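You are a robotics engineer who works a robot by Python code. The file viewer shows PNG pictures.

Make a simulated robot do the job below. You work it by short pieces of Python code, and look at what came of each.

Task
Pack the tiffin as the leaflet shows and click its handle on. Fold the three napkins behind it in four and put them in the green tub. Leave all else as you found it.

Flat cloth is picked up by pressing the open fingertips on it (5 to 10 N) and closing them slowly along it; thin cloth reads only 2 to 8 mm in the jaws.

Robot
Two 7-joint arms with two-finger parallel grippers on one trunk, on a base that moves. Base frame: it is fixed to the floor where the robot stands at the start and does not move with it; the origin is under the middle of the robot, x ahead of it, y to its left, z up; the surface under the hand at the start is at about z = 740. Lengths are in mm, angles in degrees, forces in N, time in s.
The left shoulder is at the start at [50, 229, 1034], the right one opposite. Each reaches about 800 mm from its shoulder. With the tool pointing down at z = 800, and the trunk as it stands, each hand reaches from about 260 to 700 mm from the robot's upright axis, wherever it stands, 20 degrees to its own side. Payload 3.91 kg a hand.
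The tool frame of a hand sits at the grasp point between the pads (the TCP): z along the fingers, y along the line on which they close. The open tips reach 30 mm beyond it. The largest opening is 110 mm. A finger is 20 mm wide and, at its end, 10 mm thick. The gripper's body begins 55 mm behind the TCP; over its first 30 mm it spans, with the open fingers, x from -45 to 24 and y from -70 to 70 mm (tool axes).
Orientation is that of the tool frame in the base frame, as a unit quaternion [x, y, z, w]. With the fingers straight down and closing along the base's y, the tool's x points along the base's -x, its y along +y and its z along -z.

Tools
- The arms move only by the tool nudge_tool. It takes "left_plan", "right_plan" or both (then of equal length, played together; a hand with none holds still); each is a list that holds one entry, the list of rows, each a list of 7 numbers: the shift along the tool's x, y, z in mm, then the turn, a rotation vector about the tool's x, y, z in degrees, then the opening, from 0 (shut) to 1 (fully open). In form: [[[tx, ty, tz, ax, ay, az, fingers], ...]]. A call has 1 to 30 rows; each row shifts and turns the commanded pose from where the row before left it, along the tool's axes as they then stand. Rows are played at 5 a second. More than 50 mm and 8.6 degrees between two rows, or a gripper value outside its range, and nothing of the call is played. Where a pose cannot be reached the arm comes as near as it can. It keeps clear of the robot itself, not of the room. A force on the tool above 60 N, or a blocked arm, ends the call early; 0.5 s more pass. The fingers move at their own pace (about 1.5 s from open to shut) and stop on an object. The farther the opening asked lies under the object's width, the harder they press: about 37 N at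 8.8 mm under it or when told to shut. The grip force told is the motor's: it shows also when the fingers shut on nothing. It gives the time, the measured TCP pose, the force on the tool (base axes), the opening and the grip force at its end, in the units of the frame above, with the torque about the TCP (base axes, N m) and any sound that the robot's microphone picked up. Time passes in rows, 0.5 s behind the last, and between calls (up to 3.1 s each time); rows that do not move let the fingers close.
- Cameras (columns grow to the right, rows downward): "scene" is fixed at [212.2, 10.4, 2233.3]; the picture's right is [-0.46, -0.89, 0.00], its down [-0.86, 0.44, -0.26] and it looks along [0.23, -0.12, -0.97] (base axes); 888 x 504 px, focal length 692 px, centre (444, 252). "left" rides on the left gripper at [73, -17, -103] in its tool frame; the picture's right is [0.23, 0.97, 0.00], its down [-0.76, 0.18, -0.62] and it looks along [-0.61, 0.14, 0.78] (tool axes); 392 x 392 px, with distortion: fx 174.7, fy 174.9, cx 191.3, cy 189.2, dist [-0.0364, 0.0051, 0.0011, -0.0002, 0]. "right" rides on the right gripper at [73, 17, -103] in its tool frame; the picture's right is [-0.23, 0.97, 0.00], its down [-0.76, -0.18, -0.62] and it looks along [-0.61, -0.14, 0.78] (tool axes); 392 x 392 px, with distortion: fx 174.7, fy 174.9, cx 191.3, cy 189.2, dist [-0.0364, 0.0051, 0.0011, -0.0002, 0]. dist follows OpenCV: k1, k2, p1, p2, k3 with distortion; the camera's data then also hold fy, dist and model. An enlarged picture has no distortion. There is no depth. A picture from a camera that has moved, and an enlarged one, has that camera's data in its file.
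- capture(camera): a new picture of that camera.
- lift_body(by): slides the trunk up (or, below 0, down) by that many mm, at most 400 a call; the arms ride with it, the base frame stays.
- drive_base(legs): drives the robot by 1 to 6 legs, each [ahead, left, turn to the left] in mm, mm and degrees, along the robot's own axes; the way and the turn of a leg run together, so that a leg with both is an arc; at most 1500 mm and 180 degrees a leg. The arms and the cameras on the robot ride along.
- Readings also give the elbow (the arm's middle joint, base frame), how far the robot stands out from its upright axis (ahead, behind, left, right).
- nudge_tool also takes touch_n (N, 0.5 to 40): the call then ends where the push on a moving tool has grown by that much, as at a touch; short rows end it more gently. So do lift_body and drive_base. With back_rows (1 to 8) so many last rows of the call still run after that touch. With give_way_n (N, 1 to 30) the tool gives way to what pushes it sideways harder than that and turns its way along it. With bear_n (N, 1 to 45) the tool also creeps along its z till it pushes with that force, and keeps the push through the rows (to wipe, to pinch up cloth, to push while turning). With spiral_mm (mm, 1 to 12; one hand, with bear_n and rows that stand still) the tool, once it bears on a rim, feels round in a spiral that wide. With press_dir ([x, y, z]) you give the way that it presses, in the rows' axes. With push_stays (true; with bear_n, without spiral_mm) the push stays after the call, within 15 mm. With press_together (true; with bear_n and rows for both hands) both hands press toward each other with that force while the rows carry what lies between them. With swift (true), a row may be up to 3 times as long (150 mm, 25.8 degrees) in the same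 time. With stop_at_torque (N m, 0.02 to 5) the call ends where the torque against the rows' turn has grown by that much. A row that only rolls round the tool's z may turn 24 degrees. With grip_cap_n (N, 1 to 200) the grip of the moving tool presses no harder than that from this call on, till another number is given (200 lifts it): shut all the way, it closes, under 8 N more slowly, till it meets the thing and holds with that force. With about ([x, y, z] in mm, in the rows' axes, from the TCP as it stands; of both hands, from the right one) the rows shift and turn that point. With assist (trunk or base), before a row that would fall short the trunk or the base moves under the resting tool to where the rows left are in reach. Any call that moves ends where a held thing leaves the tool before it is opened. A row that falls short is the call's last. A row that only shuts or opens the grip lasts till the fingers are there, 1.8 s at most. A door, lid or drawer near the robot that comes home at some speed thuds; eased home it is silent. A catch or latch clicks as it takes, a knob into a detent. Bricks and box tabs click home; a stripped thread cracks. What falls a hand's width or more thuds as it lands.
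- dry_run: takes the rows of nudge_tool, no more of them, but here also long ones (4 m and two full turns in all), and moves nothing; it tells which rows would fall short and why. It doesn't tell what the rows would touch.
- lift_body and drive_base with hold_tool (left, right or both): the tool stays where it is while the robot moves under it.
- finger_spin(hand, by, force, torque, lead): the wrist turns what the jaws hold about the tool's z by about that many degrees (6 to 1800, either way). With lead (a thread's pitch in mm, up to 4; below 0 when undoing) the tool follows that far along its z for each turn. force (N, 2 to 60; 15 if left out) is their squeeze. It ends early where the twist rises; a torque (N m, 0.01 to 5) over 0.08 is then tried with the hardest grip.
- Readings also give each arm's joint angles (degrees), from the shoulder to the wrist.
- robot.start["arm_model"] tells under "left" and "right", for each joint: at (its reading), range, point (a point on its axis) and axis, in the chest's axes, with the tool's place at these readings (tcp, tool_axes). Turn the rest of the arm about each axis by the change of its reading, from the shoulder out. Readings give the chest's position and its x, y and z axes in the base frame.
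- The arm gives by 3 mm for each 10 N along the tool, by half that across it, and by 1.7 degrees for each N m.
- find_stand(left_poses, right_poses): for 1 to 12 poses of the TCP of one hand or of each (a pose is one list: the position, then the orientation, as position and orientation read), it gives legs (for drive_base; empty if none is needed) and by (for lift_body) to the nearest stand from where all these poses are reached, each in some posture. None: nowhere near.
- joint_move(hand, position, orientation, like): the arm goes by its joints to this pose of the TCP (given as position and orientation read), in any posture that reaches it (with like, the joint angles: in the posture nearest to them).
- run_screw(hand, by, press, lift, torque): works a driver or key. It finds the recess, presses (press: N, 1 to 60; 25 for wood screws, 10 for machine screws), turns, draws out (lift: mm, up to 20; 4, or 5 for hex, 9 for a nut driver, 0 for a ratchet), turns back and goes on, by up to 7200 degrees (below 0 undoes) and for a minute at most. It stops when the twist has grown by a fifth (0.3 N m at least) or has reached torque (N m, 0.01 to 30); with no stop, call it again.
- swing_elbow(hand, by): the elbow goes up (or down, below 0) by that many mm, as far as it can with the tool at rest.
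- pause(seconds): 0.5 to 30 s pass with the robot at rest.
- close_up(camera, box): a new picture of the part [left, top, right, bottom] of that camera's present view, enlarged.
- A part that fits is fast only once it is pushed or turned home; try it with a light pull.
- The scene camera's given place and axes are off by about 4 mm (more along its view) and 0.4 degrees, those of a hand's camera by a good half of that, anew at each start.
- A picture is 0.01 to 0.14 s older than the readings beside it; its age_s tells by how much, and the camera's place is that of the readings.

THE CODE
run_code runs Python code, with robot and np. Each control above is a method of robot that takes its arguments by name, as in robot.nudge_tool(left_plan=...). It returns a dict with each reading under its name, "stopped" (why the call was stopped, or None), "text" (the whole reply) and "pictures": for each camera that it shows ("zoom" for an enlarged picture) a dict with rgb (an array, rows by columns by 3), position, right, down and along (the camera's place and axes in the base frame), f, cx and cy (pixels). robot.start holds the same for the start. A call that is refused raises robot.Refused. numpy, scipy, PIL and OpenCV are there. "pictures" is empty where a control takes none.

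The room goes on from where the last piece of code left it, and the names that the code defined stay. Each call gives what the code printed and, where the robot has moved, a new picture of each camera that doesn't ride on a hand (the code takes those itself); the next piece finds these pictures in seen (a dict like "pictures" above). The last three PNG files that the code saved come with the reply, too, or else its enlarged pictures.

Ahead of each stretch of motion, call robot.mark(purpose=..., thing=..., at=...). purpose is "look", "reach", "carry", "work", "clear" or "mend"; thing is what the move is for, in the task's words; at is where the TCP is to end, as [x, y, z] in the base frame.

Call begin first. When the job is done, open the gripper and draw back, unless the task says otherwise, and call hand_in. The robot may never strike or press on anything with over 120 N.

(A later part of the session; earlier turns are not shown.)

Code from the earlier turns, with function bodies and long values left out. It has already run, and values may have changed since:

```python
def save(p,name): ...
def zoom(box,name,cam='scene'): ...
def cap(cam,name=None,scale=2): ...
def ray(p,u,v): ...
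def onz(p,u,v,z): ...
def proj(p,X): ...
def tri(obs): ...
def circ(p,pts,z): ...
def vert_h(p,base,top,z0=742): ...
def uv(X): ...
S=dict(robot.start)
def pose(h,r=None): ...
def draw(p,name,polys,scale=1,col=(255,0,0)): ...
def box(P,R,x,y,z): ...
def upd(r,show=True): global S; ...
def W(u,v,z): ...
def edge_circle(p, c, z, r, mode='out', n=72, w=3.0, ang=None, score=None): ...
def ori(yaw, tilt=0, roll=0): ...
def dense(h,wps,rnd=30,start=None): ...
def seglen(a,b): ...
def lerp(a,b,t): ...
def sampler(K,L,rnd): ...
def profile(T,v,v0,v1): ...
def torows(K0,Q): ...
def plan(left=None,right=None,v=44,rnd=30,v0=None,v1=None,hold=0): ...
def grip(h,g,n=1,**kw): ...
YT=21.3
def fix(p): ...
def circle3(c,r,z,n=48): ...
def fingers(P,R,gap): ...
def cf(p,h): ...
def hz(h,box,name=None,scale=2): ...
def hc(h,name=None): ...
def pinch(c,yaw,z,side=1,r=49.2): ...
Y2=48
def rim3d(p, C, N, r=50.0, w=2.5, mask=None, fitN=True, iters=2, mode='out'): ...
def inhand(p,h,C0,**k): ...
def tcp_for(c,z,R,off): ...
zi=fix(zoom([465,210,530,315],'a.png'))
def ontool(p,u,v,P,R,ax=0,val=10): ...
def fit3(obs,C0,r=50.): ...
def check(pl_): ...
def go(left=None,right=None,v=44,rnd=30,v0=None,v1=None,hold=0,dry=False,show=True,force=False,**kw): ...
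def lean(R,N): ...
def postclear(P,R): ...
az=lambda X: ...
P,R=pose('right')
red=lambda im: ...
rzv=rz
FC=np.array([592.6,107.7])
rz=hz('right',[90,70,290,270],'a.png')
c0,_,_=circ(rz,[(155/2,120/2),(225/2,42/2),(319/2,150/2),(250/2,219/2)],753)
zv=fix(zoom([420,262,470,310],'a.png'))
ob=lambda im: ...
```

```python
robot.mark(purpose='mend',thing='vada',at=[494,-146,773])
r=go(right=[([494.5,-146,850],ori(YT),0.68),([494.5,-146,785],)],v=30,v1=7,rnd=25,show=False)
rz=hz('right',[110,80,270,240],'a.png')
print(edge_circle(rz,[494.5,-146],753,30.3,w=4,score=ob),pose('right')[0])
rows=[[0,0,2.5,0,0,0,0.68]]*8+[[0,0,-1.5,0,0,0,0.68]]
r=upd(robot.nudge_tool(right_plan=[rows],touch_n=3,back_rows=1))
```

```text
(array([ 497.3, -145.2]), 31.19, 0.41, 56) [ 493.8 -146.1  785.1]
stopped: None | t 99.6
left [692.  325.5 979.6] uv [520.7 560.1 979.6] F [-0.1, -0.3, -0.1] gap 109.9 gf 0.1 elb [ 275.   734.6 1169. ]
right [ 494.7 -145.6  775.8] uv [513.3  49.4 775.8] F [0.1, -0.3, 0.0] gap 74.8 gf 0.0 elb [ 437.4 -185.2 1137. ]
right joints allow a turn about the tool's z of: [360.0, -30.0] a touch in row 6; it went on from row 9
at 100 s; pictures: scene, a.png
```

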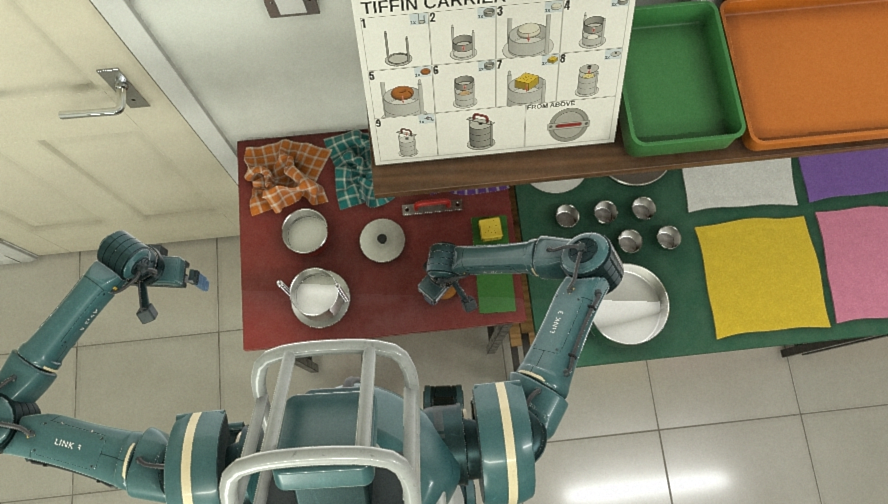

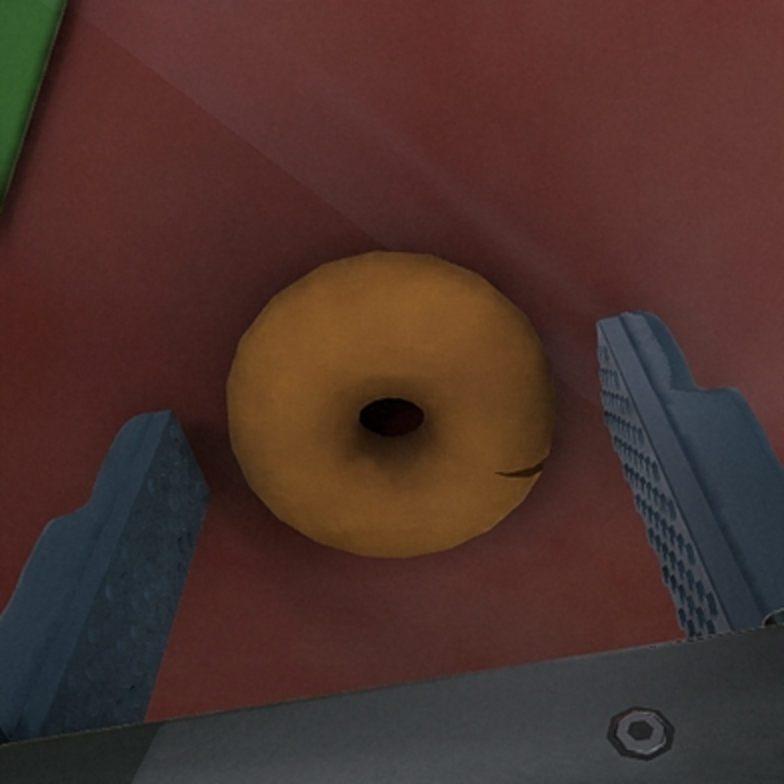

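```python
r=grip('right',0.0,grip_cap_n=11)
assert 52<S['right_finger_gap']<62
P,R=pose('right')
robot.mark(purpose='carry',thing='vada',at=[592.6,107.7,831])
r=go(right=[(P+[0,0,30],ori(YT)),(W(510,150,830),),(W(505,165,948),),(np.r_[FC,950],ori(YT)),(np.r_[FC,870],)],v=26,rnd=35,v0=8)
rz=hz('right',[90,70,290,270],'a.png')
if not r['stopped']: print(rim3d(rz,np.r_[FC,827],[0,0,1],w=3,fitN=False,mask=lambda X:X[0]<590))
```

```text
stopped: None | t 101.1
left [692.  325.5 979.6] uv [520.7 560.1 979.6] F [-0.2, 0.1, -0.1] gap 109.9 gf 0.1 elb [ 275.   734.6 1169. ]
right [ 494.7 -145.6  776. ] uv [513.3  49.4 776. ] F [-0.1, -0.2, -0.1] gap 58.2 gf 8.8 elb [ 437.4 -185.2 1137. ]
right joints allow a turn about the tool's z of: [360.0, -30.0]
stopped: None | t 105.7
left [692.  325.5 979.5] uv [520.7 560.1 979.5] F [-0.1, 0.2, -0.1] gap 109.9 gf 0.1 elb [ 275.   734.6 1169. ]
right [592.8 107.  868.8] uv [510.1 320.4 868.8] F [-0.1, 0.2, -0.3] gap 58.0 gf 8.2 elb [ 484.    37.2 1155.9]
right joints allow a turn about the tool's z of: [300.0, -30.0]
(array([591.9, 107.4, 827.4]), array([0., 0.]), 0.08, 53)
at 106 s; pictures: scene, a.png
```

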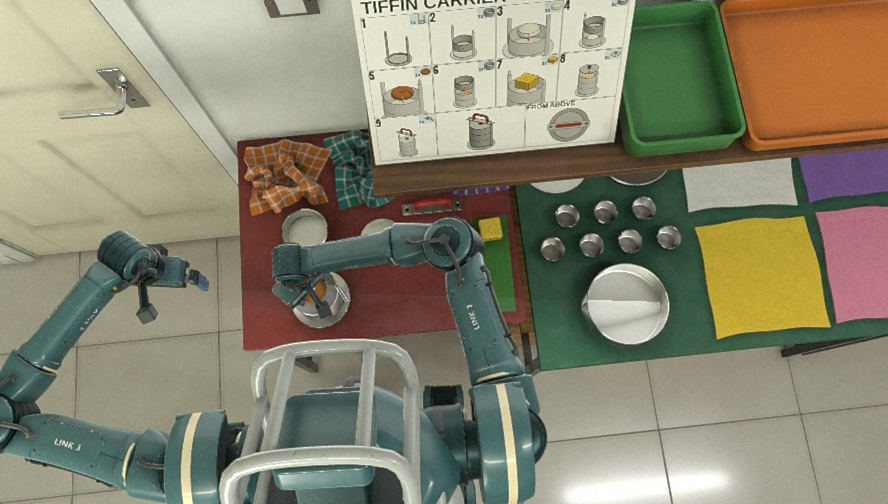

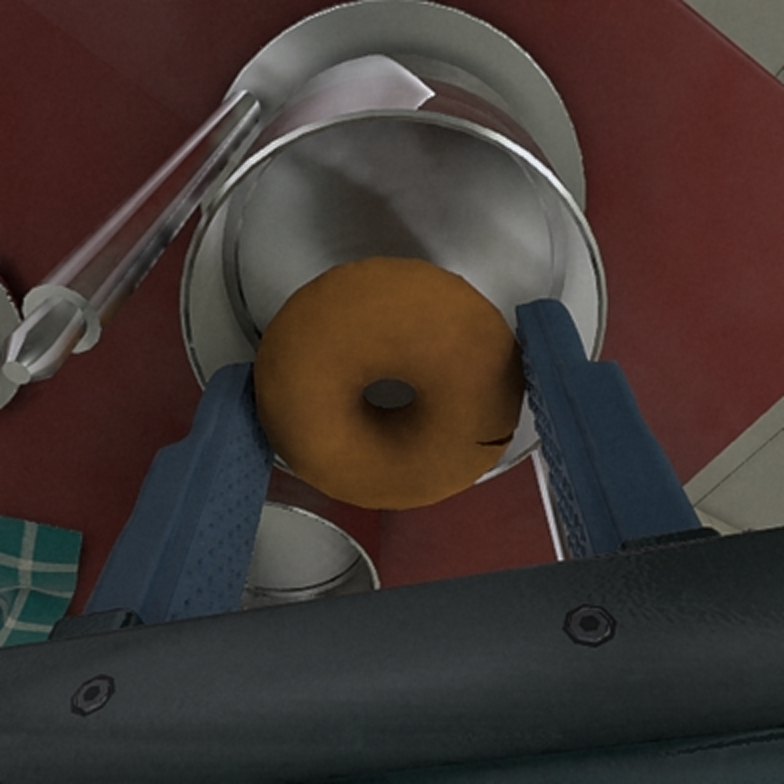

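```python
r=go(right=[([592.2,107.5,850],ori(YT)),([592.2,107.5,830],)],v=12,v1=4,rnd=5,show=False)
robot.mark(purpose='clear',thing='vada',at=[592,107.5,945])
r=grip('right',0.575,grip_cap_n=4)
r=go(right=[([592.2,107.5,862],ori(YT))],v=12,v0=5,hold=1)
rz=hz('right',[90,70,290,270],'a.png')
print(rim3d(rz,np.r_[FC,827],[0,0,1],w=3,fitN=False,mask=lambda X:X[0]<590))
lz=hz('left',[0,20,140,160],'b.png')
```

```text
stopped: None | t 107.9
left [692.  325.4 979.5] uv [520.7 560.  979.5] F [0.2, 0.1, -0.1] gap 109.9 gf 0.0 elb [ 275.   734.6 1169. ]
right [592.5 107.5 830.6] uv [509.7 320.7 830.6] F [-0.1, -0.9, 0.5] gap 62.8 gf 0.1 elb [ 479.9   44.2 1133.1]
right joints allow a turn about the tool's z of: [310.0, -30.0]
stopped: None | t 109.3
left [692.  325.5 979.5] uv [520.7 560.1 979.5] F [0.0, 0.2, -0.1] gap 109.9 gf 0.0 elb [ 275.   734.6 1169. ]
right [592.1 107.7 861.8] uv [509.2 320.7 861.8] F [0.2, -0.2, 0.1] gap 62.8 gf 0.1 elb [ 483.7   38.1 1151. ]
right joints allow a turn about the tool's z of: [300.0, -30.0]
(array([592.2, 108.1, 828.4]), array([0., 0.]), 0.08, 53)
at 109 s; pictures: scene, a.png, b.png
```

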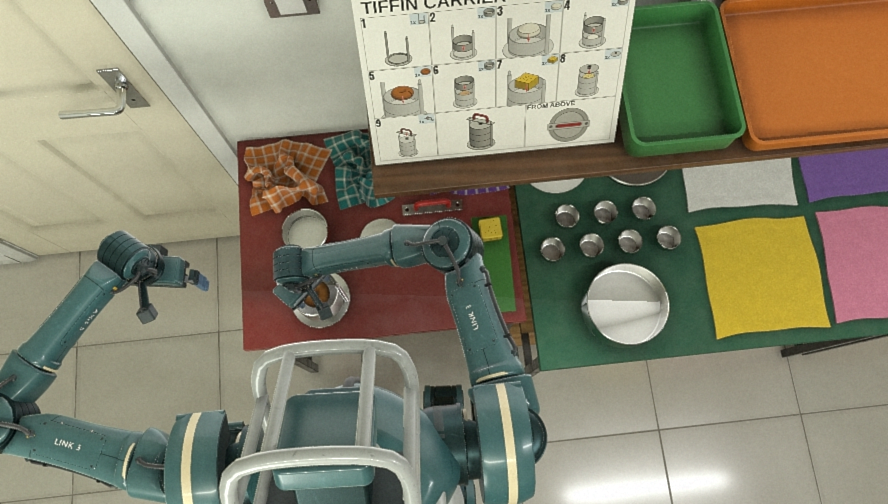

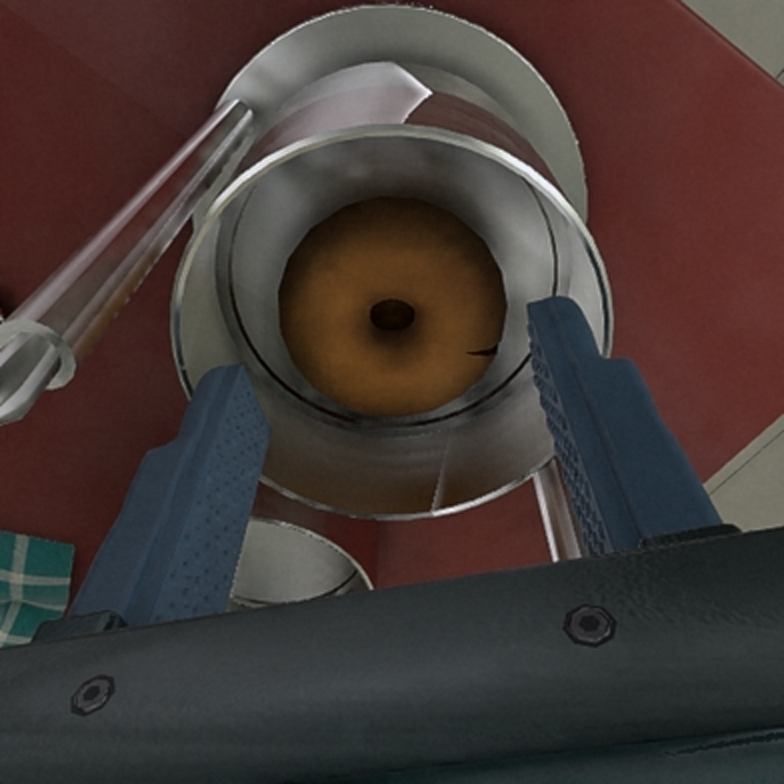

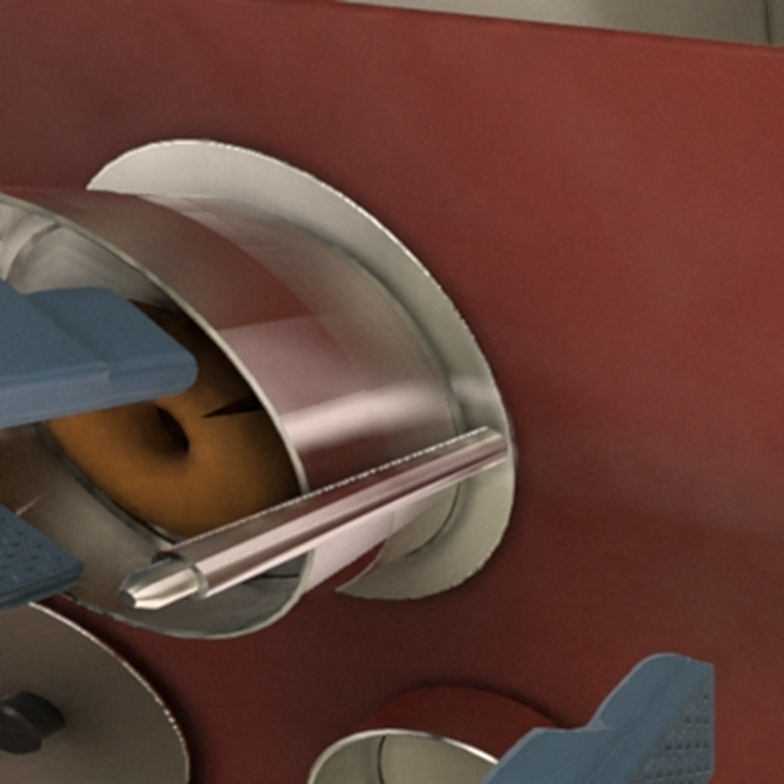

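```python
zC=fix(zoom([270,200,340,260],'c.png'))
c0,_,_=circ(zC,[(258,250),(445,75),(635,250)],786); print('tinC',edge_circle(zC,c0,786,50,w=5))
for q in [(255,557),(446,565),(258,680),(430,690)]: print('dh',onz(rzv,q[0]/2,q[1]/2,775))
print('dot',tri([(rzv,406/2,609/2),(zi,386,107)]),onz(rzv,406/2,609/2,775),onz(zi,386,107,775))
P,R=pose('left')
lf=hz('left',[95,100,285,240])
draw(lf,'a.png',fingers(P,R,109.9),2)
```

```text
tinC (array([732.1,  70.7]), 50.14, 0.19, 46)
dh [ 530.3 -310.3  775. ]
dh [ 542.7 -268.7  775. ]
dh [ 569.7 -323.2  775. ]
dh [ 583.7 -281.   775. ]
dot (array([ 549.5, -279.5,  779.8]), [0.1, 0.1]) [ 554.  -280.6  775. ] [ 550.6 -280.4  775. ]
at 109 s; pictures: c.png, a.png
```

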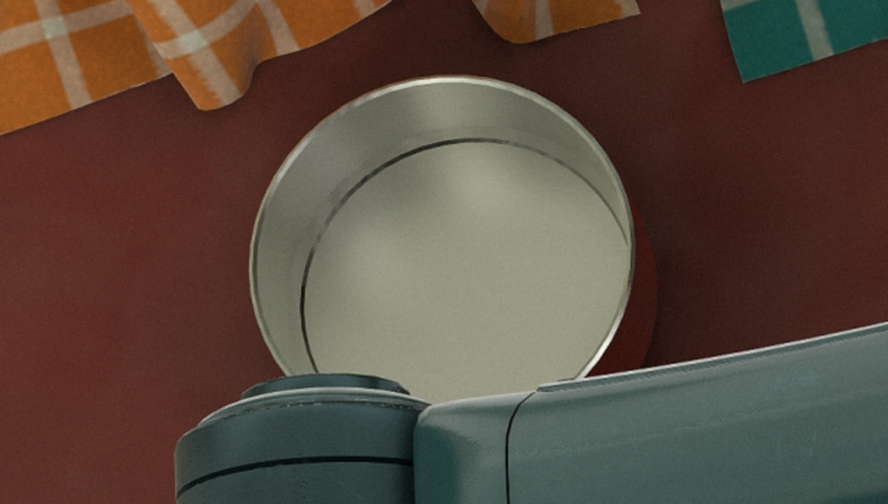

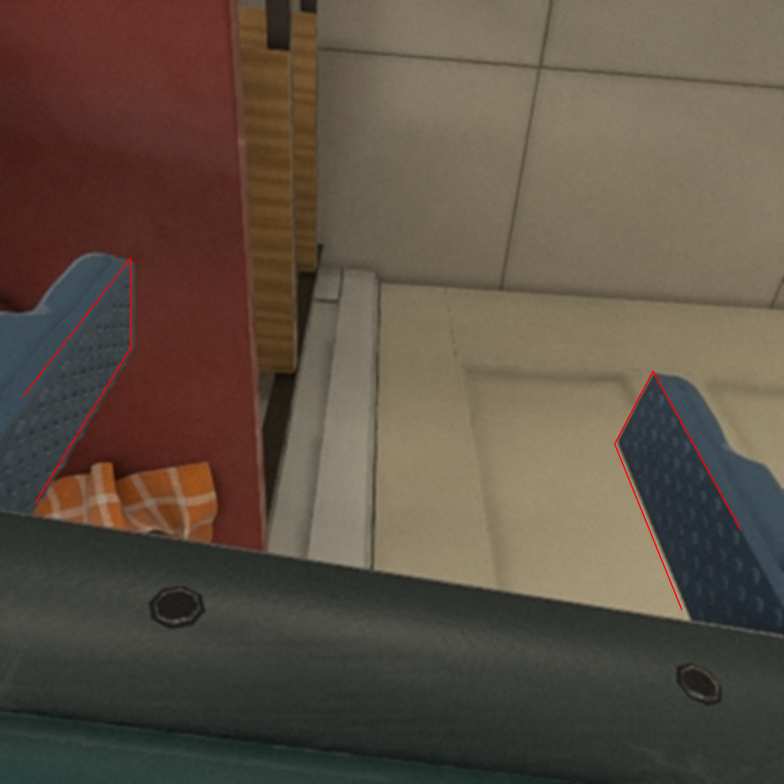

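```python
YL=15
TC=pinch([733,69],YL,830,r=48.6)
DH=np.array([558,-296.])
robot.mark(purpose='reach',thing='third tin',at=[TC[0],TC[1],787])
Pl,Rl=pose('left')
r=go(right=[([592.2,107.5,945],ori(YT)),(W(490,150,945),ori(5,4),0.6),(W(530,-50,860),ori(-20,12),0.58),(W(600,-66,825),ori(-20,12))],
     left=[(Pl,Rl,0.9),(W(580,500,965),ori(-10),0.5),(TC+[0,0,100],ori(YL),0.25),(TC,)],rnd=30,v0=14,v=42)
lz=hz('left',[140,60,360,280],'a.png')
print(rim3d(lz,[733,69,786],[0,0,1],w=5,fitN=False,iters=3))
rz=hz('right',[110,80,270,240],'b.png')
```

```text
stopped: None | t 113.5
left [721.5 116.9 830. ] uv [625.9 377.5 830. ] F [-0.1, 0.4, 0.4] gap 29.2 gf 0.0 elb [ 429.6  596.2 1087.1]
right [ 532.8 -285.8  823.2] uv [600.9 -66.5 823.2] F [0.0, 0.4, 0.0] gap 64.9 gf 0.1 elb [ 381.2 -254.1 1164. ]
left joints allow a turn about the tool's z of: [80.0, -270.0] right joints allow a turn about the tool's z of: [310.0, -50.0]
(array([738.2,  71. , 785.4]), array([0., 0.]), 0.07, 49)
at 114 s; pictures: scene, a.png, b.png
```

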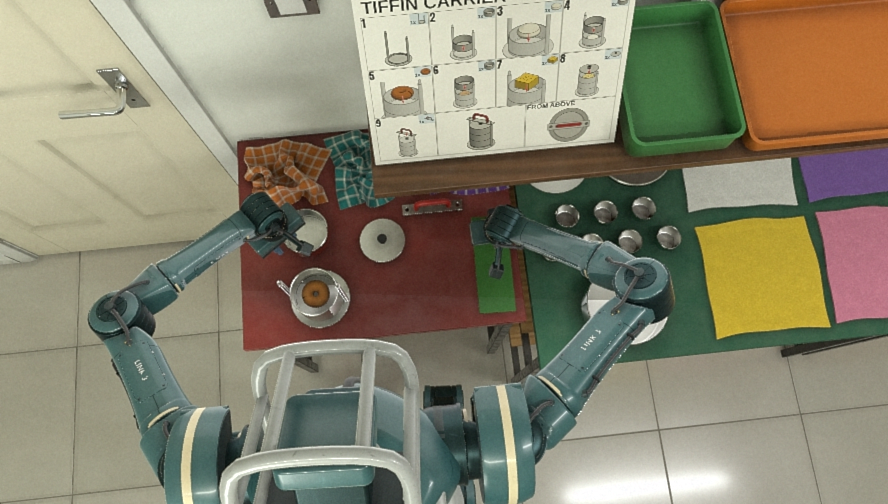

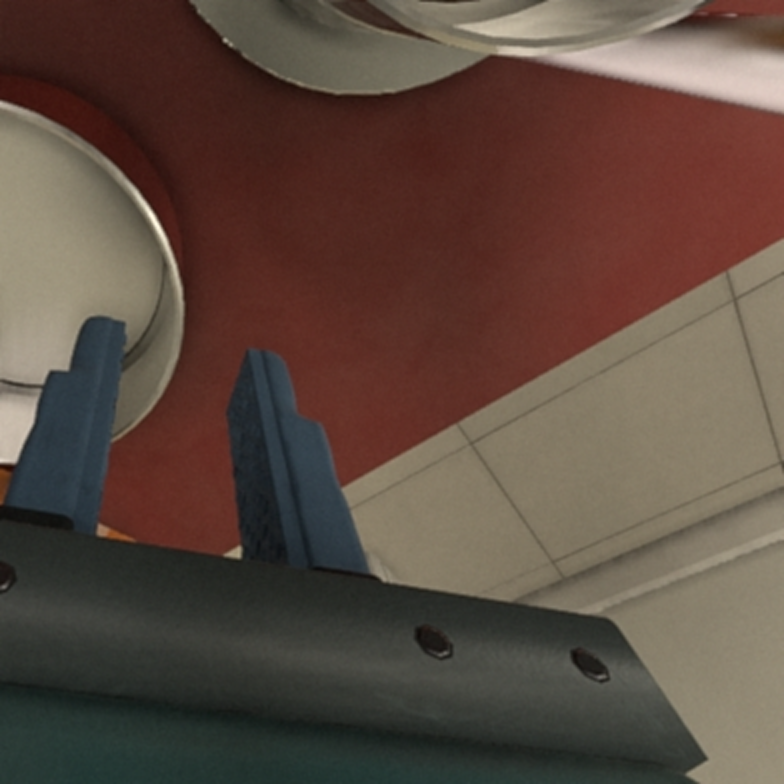

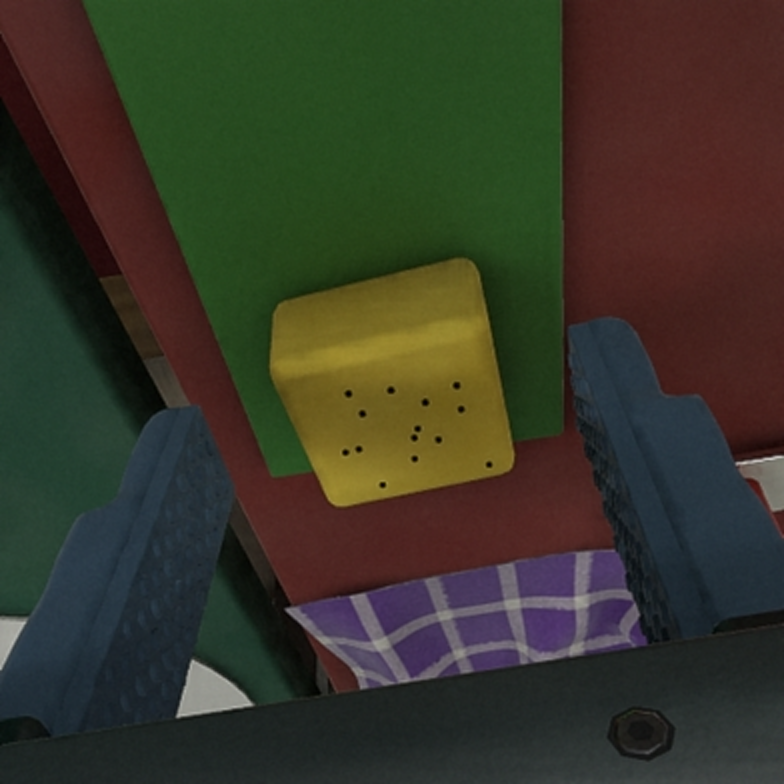

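```python
rzd=rz
lz=hz('left',[30,60,250,280])
C,_,e,n=rim3d(lz,[738,71,785.5],[0,0,1],w=3,fitN=False,iters=3); print(C,e,n)
T=pinch(C[:2],YL,C[2]+1,r=48.6)
r=go(left=[(T+[0,0,25],ori(YL)),(T,)],v=15,v1=5,rnd=8,show=False)
r=grip('left',0.0)
lz=hz('left',[30,70,250,290])
o=inhand(lz,'left',[0,-48.6,1],fitN=False); print('in hand',o)
assert 2<S['left_finger_gap']<5
OFFL=[o[0][0],o[0][1],0]
YL2=25
T2=tcp_for([594,106],957,ori(YL2),OFFL)
robot.mark(purpose='carry',thing='third tin',at=[T2[0],T2[1],866])
r=go(left=[(np.r_[T[:2],965],ori(YL)),(T2+[0,0,8],ori(YL2)),(T2,)],v=32,rnd=25,v0=10)
lz=hz('left',[30,70,250,290],'a.png')
print('in hand',inhand(lz,'left',[0,-48.6,1]),inhand(lz,'left',[0,-48.6,1],fitN=False))
lzz=hz('left',[70,50,200,170],'b.png')
```

```text
[738.1  70.8 785.7] 0.12 109
stopped: None | t 115.6
left [725.1 116.9 787.2] uv [629.2 378.9 787.2] F [-0.4, 0.0, 0.3] gap 3.0 gf 37.0 elb [ 429.   584.  1068.1]
right [ 532.8 -285.8  823.2] uv [600.9 -66.5 823.2] F [0.2, 0.4, 0.1] gap 64.9 gf 0.1 elb [ 381.2 -254.1 1164. ]
left joints allow a turn about the tool's z of: [80.0, -290.0]
in hand (array([ -1.6, -47. ,   1.2]), array([738.5,  71.8, 786.1]), array([0., 0.]), 0.08, 64)
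stopped: None | t 118.6
left [572.6 147.7 956.3] uv [476.2 350.6 956.3] F [0.3, 0.3, -0.6] gap 2.8 gf 37.0 elb [ 409.2  641.9 1136. ]
right [ 532.8 -285.9  823.2] uv [601.  -66.6 823.2] F [0.1, 0.3, 0.0] gap 64.9 gf 0.1 elb [ 381.2 -254.1 1164. ]
left joints allow a turn about the tool's z of: [120.0, -230.0]
in hand (array([ -2.1, -47.2,   1.1]), array([594.6, 105.8, 954.9]), array([-0.9, -1.3]), 0.09, 64) (array([ -2. , -47.4,   1.7]), array([594.6, 105.7, 954.3]), array([0., 0.]), 0.12, 64)
at 119 s; pictures: scene, a.png, b.png
```

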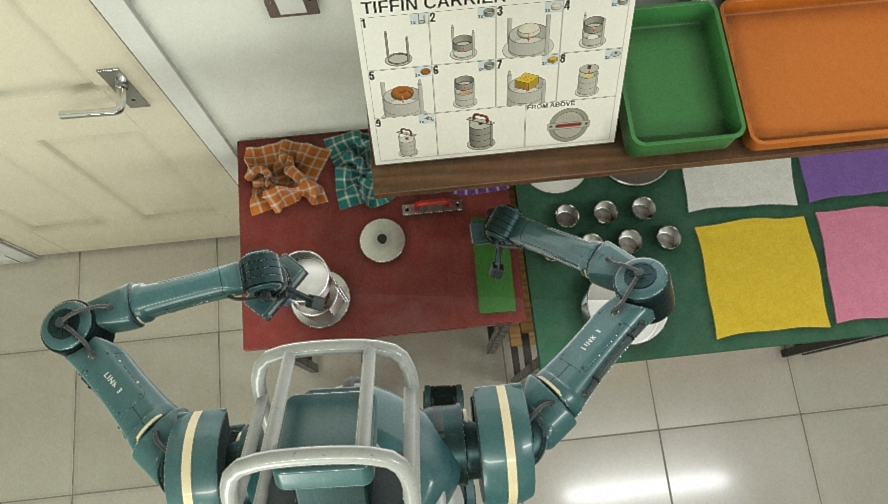

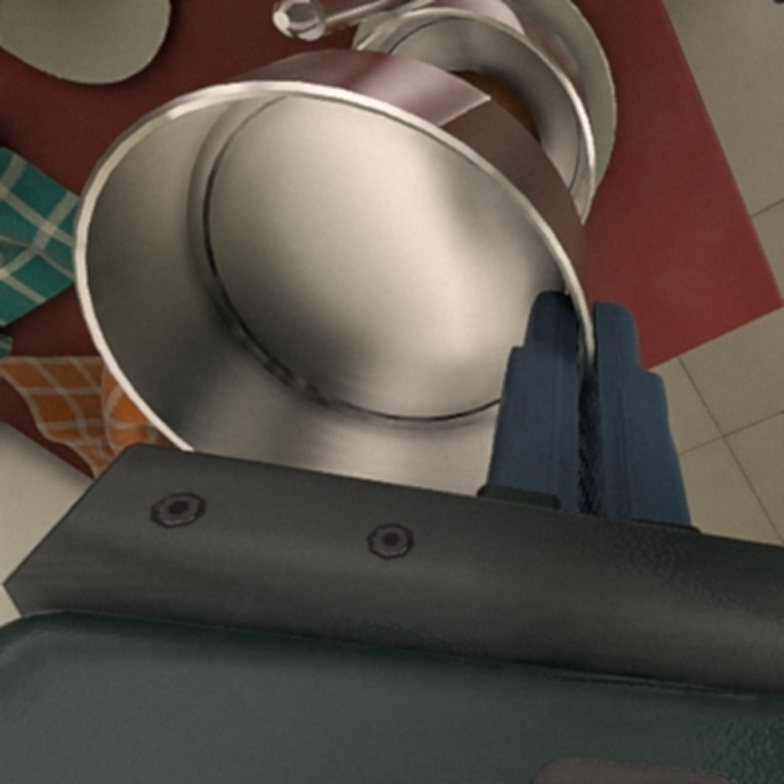

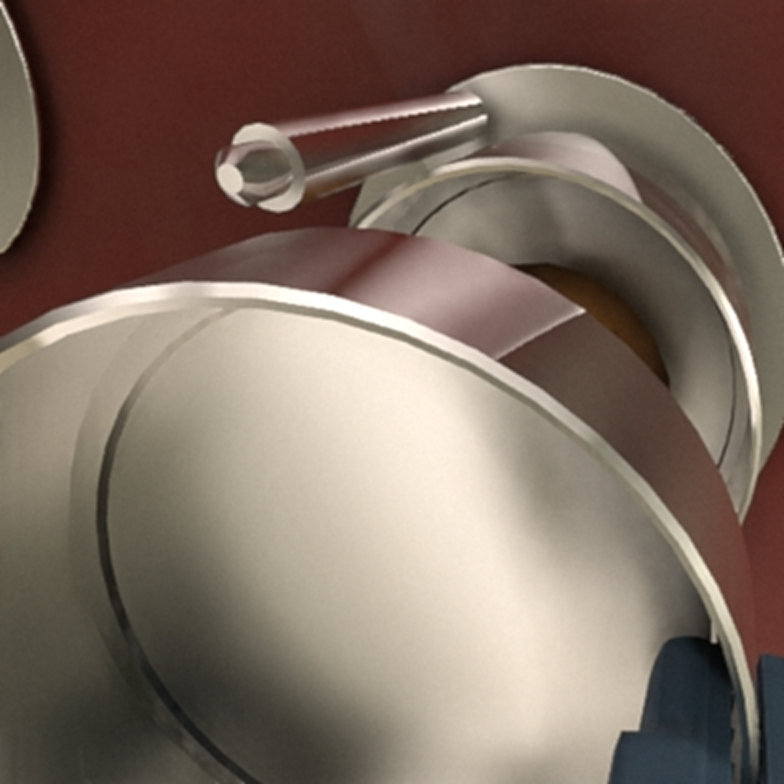

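```python
print(rim3d(lzz,[593,107,827.5],[0,0,1],w=2.5,fitN=False,iters=3,mask=lambda X:105<az(X)<245))
for z in (826,828,830): print(z,edge_circle(lzz,[593,107],z,50,w=2.5,ang=np.r_[105:245:2]))
for z in (744,746): print('plate',z,edge_circle(lzz,[593,107],z,63.8,w=4,ang=np.r_[135:225:2]))
print('tip',onz(lzz,115,89,898),onz(lzz,115,89,900),'shoulder',onz(lzz,134,84,886))
draw(lzz,'b.png',[circle3([593,107],50,828),circle3([593,107],63.8,745)],2)
```

```text
(array([591.6, 108.6, 824. ]), array([0., 0.]), 0.08, 44)
826 (array([591.1, 108.5]), 49.74, 0.1, 49)
828 (array([590.3, 108.4]), 49.17, 0.1, 48)
830 (array([589.6, 108.4]), 48.73, 0.1, 47)
plate 744 (array([593.4, 107.7]), 64.19, 0.1, 33)
plate 746 (array([592.7, 107.6]), 63.6, 0.1, 33)
tip [564.4  58.1 898. ] [563.8  58.6 900. ] shoulder [563.8  58.6 886. ]
at 119 s; pictures: b.png
```

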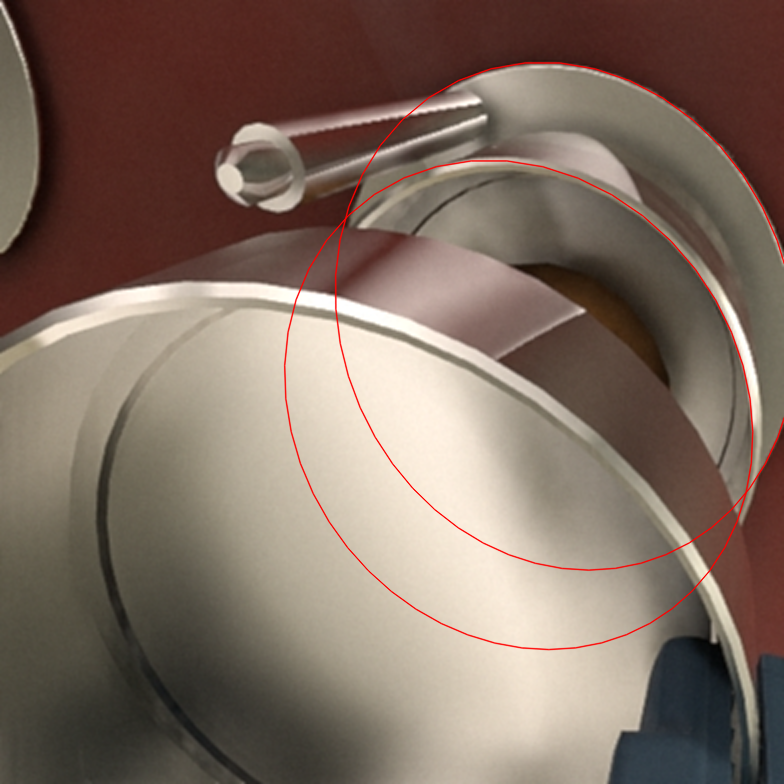

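```python
P,R=pose('left')
T=P+[-2.6,2.2,0]
r=go(left=[(np.r_[T[:2],950],ori(YL2)),(np.r_[T[:2],886],)],v=8,rnd=3,touch_n=3)
lz=hz('left',[30,70,250,290])
print('in hand',inhand(lz,'left',[0,-47.4,1.5]),inhand(lz,'left',[0,-47.4,1.5],fitN=False))
lzz=hz('left',[80,50,220,180],'b.png')
print(rim3d(lzz,[592,108,826],[0,0,1],w=2,fitN=False,iters=3,mask=lambda X:135<az(X)<215))
for z in (744,746): print('plate',z,edge_circle(lzz,[593,107],z,63.8,w=4,ang=np.r_[125:215:2]))
for z in (825,827): print(z,edge_circle(lzz,[592,108],z,50,w=2,ang=np.r_[130:215:2]))
```

```text
stopped: None | t 122.1
left [569.5 149.8 886.8] uv [472.5 351.4 886.8] F [-0.1, -0.3, -0.8] gap 3.0 gf 37.0 elb [ 399.   643.  1101.9]
right [ 532.8 -285.9  823.2] uv [601.  -66.6 823.2] F [0.1, 0.2, 0.1] gap 64.9 gf 0.0 elb [ 381.2 -254.1 1164. ]
left joints allow a turn about the tool's z of: [120.0, -240.0]
in hand (array([ -2. , -46.9,   0.7]), array([591.4, 108.2, 886.5]), array([-0.7, -1. ]), 0.1, 64) (array([ -2. , -47. ,   1.1]), array([591.4, 108.1, 886.1]), array([0., 0.]), 0.09, 64)
(array([593. , 108.2, 824.8]), array([0., 0.]), 0.08, 20)
plate 744 (array([594.6, 107.5]), 63.85, 0.1, 45)
plate 746 (array([593.9, 107.4]), 63.36, 0.1, 45)
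825 (array([593.3, 108.3]), 50.32, 0.08, 32)
827 (array([592.2, 108.2]), 49.56, 0.09, 31)
at 122 s; pictures: scene, b.png
```

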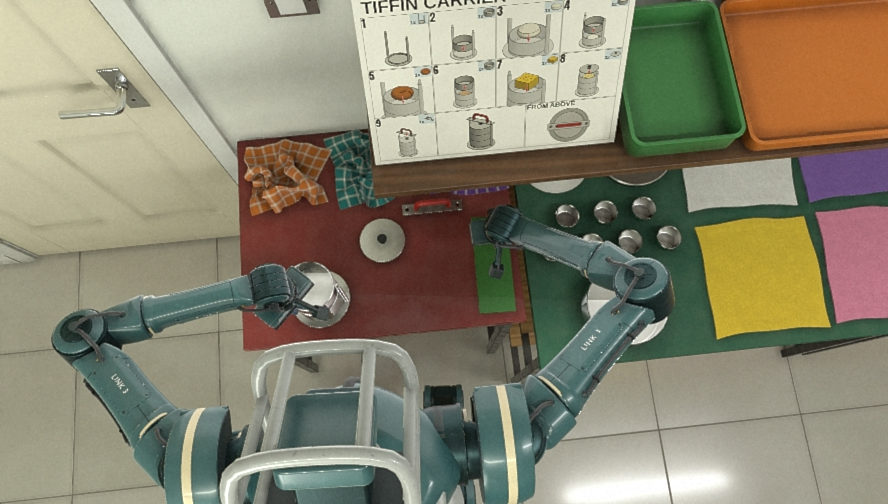

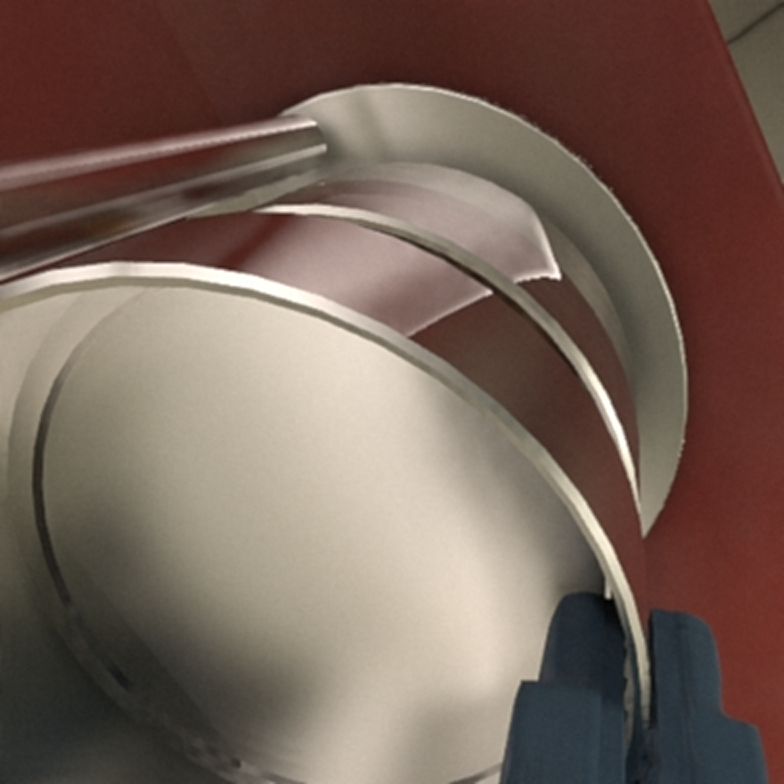

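```python
P,R=pose('left')
T=P+[1.0,-0.3,0]
r=go(left=[(np.r_[T[:2],878],ori(YL2)),(np.r_[T[:2],858],)],v=3,v0=4,v1=2,rnd=2,touch_n=3)
lz=hz('left',[30,70,250,290])
print('in hand',inhand(lz,'left',[0,-47.4,1.5]))
lzz=hz('left',[80,50,220,180],'b.png')
pr=hc('right','a.png')
```

```text
stopped: stopped in row 10 (left hand): the force on the tool changed by as much as was asked; the commanded pose now lies on the row's line, as far along as the tool got | t 124.5
left [570.9 149.4 863.8] uv [474.  351.5 863.8] F [0.0, 0.4, 0.7] gap 3.0 gf 37.1 elb [ 399.   640.1 1091.8]
right [ 532.7 -285.8  823.1] uv [600.9 -66.5 823.1] F [0.0, 0.0, 0.1] gap 64.9 gf 0.1 elb [ 381.2 -254.1 1164. ]
left joints allow a turn about the tool's z of: [120.0, -240.0] stopped in row 10 (left hand): the force on the tool changed by as much as was asked; the commanded pose now lies on the row's line, as far along as the tool got
in hand (array([ -2. , -46.9,   0.4]), array([592.4, 107.7, 863.2]), array([-0.4, -1.7]), 0.11, 64)
at 125 s; pictures: scene, b.png, a.png
```

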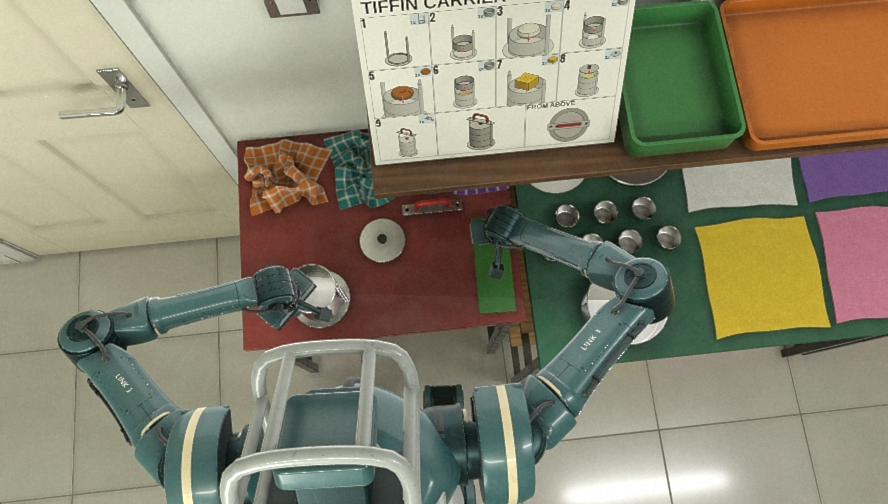

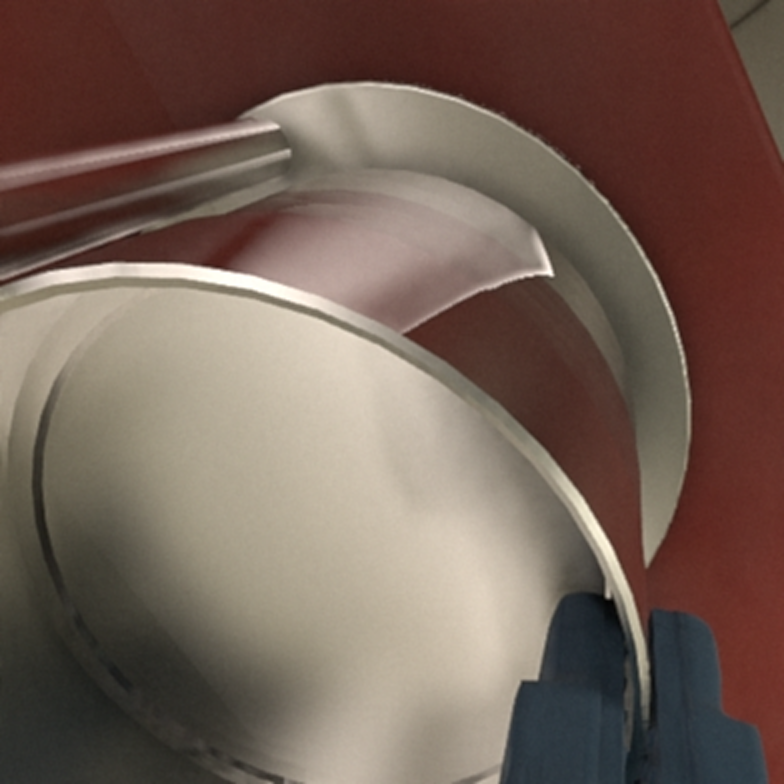

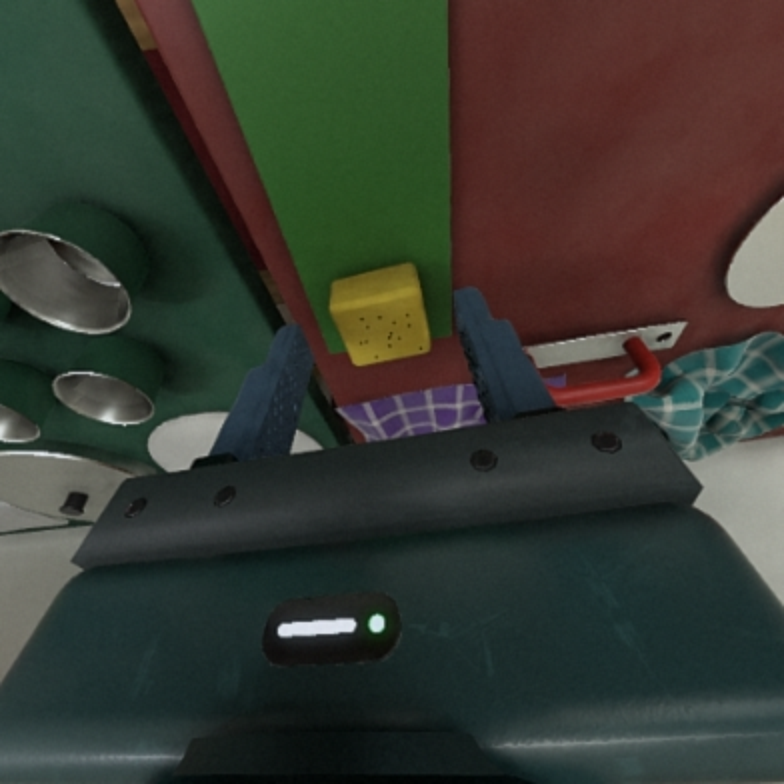

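```python
print('dot',tri([(rzd,457/2,385/2),(rzv,406/2,609/2)]))
cs=np.array([onz(rzd,q[0]/2,q[1]/2,776) for q in [(270,372),(488,325),(516,471),(335,509)]]);print(cs,cs.mean(0))
print(np.degrees(np.arctan2(*(cs[3]-cs[0]+cs[2]-cs[1])[[1,0]])))
```

```text
dot (array([ 555.6, -281.2,  773.7]), [0.4, 0.4])
[[ 530.  -309.3  776. ]
 [ 545.  -268.7  776. ]
 [ 583.9 -282.2  776. ]
 [ 570.1 -322.8  776. ]] [ 557.2 -295.7  776. ]
-18.84305250743801
at 125 s; pictures: none, as the robot has not moved
```

```python
robot.mark(purpose='clear',thing='third tin',at=W(580,520,960).tolist())
r=grip('left',0.16)
Pl,Rl=pose('left')
Rd=ori(-20,12); hd=np.array([np.cos(np.radians(-20)),np.sin(np.radians(-20)),0])
T=np.array([559.3,-296.5,780.5])-3.9*hd
robot.mark(purpose='reach',thing='dhokla',at=T.tolist())
r=go(left=[(np.r_[Pl[:2],945],ori(YL2),0.16),(W(520,440,965),ori(5),0.3),(W(560,530,965),ori(-20),0.4)],
     right=[(T-Rd[:,2]*33,Rd,0.58),(T-Rd[:,2]*12,),(T,)],v=34,rnd=15,v0=12)
r=grip('right',0.0,grip_cap_n=9)
rz=hz('right',[110,80,270,240],'b.png')
lz=hz('left',[0,0,160,160],'a.png')
```

```text
stopped: None | t 125.1
left [570.9 149.4 863.8] uv [474.  351.5 863.8] F [0.1, 0.5, -0.1] gap 17.9 gf 0.0 elb [ 399.   640.1 1091.8]
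right [ 532.8 -285.8  823.2] uv [600.9 -66.5 823.2] F [0.2, 0.2, 0.1] gap 64.9 gf 0.1 elb [ 381.2 -254.1 1164. ]
left joints allow a turn about the tool's z of: [120.0, -240.0]
stopped: None | t 128.1
left [717.3 281.9 964.9] uv [560.4 529.1 964.9] F [0.0, -0.1, -0.2] gap 44.9 gf 0.1 elb [ 323.5  713.  1155. ]
right [ 555.6 -294.8  780.6] uv [625.5 -66.3 780.6] F [0.0, -0.1, -0.1] gap 64.9 gf 0.0 elb [ 403.  -230.3 1140. ]
left joints allow a turn about the tool's z of: [30.0, -310.0] right joints allow a turn about the tool's z of: [310.0, -40.0]
stopped: None | t 130.0
left [717.2 281.9 964.8] uv [560.3 529.  964.8] F [0.1, 0.0, -0.1] gap 44.9 gf 0.0 elb [ 323.5  713.  1155. ]
right [ 555.5 -294.9  780.6] uv [625.4 -66.5 780.6] F [0.2, 0.1, -0.2] gap 45.1 gf 9.5 elb [ 403.  -230.3 1140. ]
right joints allow a turn about the tool's z of: [310.0, -40.0]
at 130 s; pictures: scene, b.png, a.png
```

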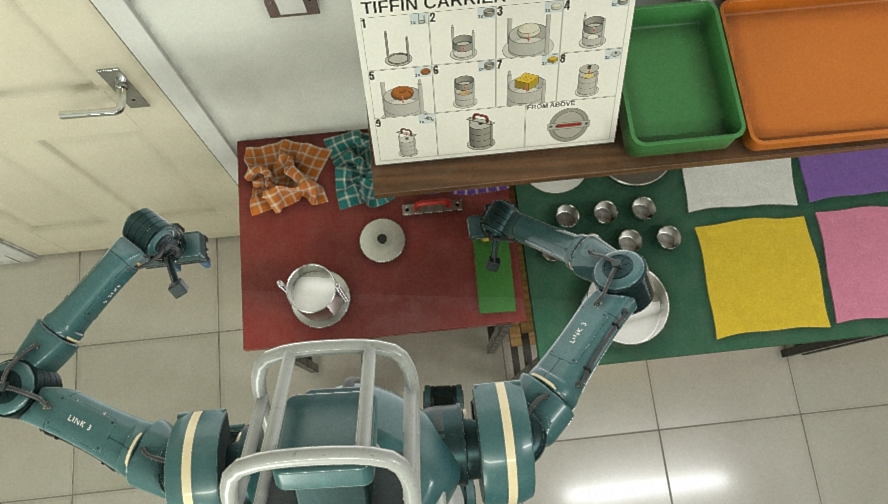

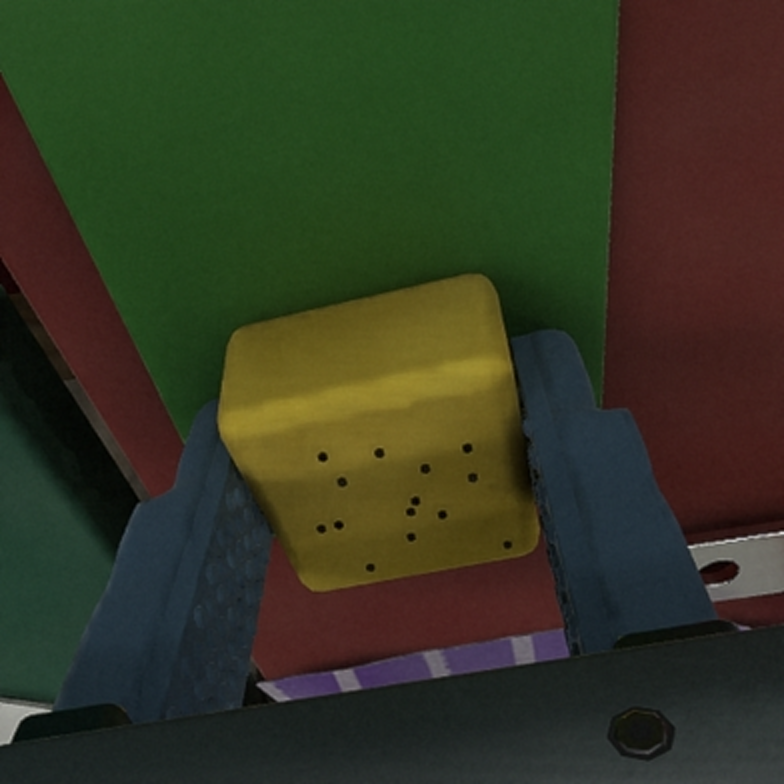

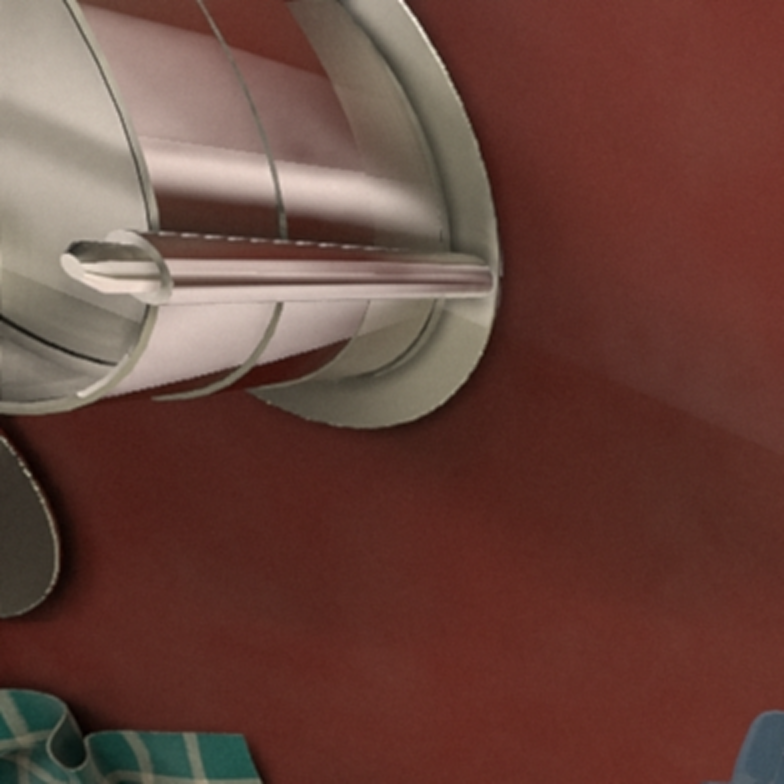

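```python
P,R=pose('right')
Rp=ori(15,12); hd=np.array([np.cos(np.radians(15)),np.sin(np.radians(15)),0])
Tp=np.r_[592.3,108,0]-3.9*hd
robot.mark(purpose='carry',thing='dhokla',at=[Tp[0],Tp[1],858])
r=go(right=[(P+[-3,1,25],Rd),(W(540,-10,820),ori(-12,12)),(W(510,150,850),ori(5,12)),(W(505,170,950),ori(8,12)),(Tp+[0,0,950],Rp),(Tp+[0,0,908],)],v=28,rnd=35,v0=8)
rz=hz('right',[90,50,310,270],'a.png')
if not r['stopped']: print(rim3d(rz,np.r_[FC,865],[0,0,1],w=3,fitN=True,mask=lambda X:X[0]<605))
```

```text
stopped: None | t 135.3
left [717.3 282.1 964.5] uv [560.3 529.3 964.5] F [0.2, 0.2, -0.2] gap 44.9 gf 0.0 elb [ 323.3  713.2 1156.9]
right [588.5 106.2 907.7] uv [506.4 318.  907.7] F [-0.1, 0.0, -0.3] gap 44.6 gf 8.6 elb [ 488.4    7.6 1179. ]
right joints allow a turn about the tool's z of: [320.0, -50.0]
(array([591.2, 106.5, 865.5]), array([ 1.1, -0.2]), 0.07, 71)
at 135 s; pictures: scene, a.png
```

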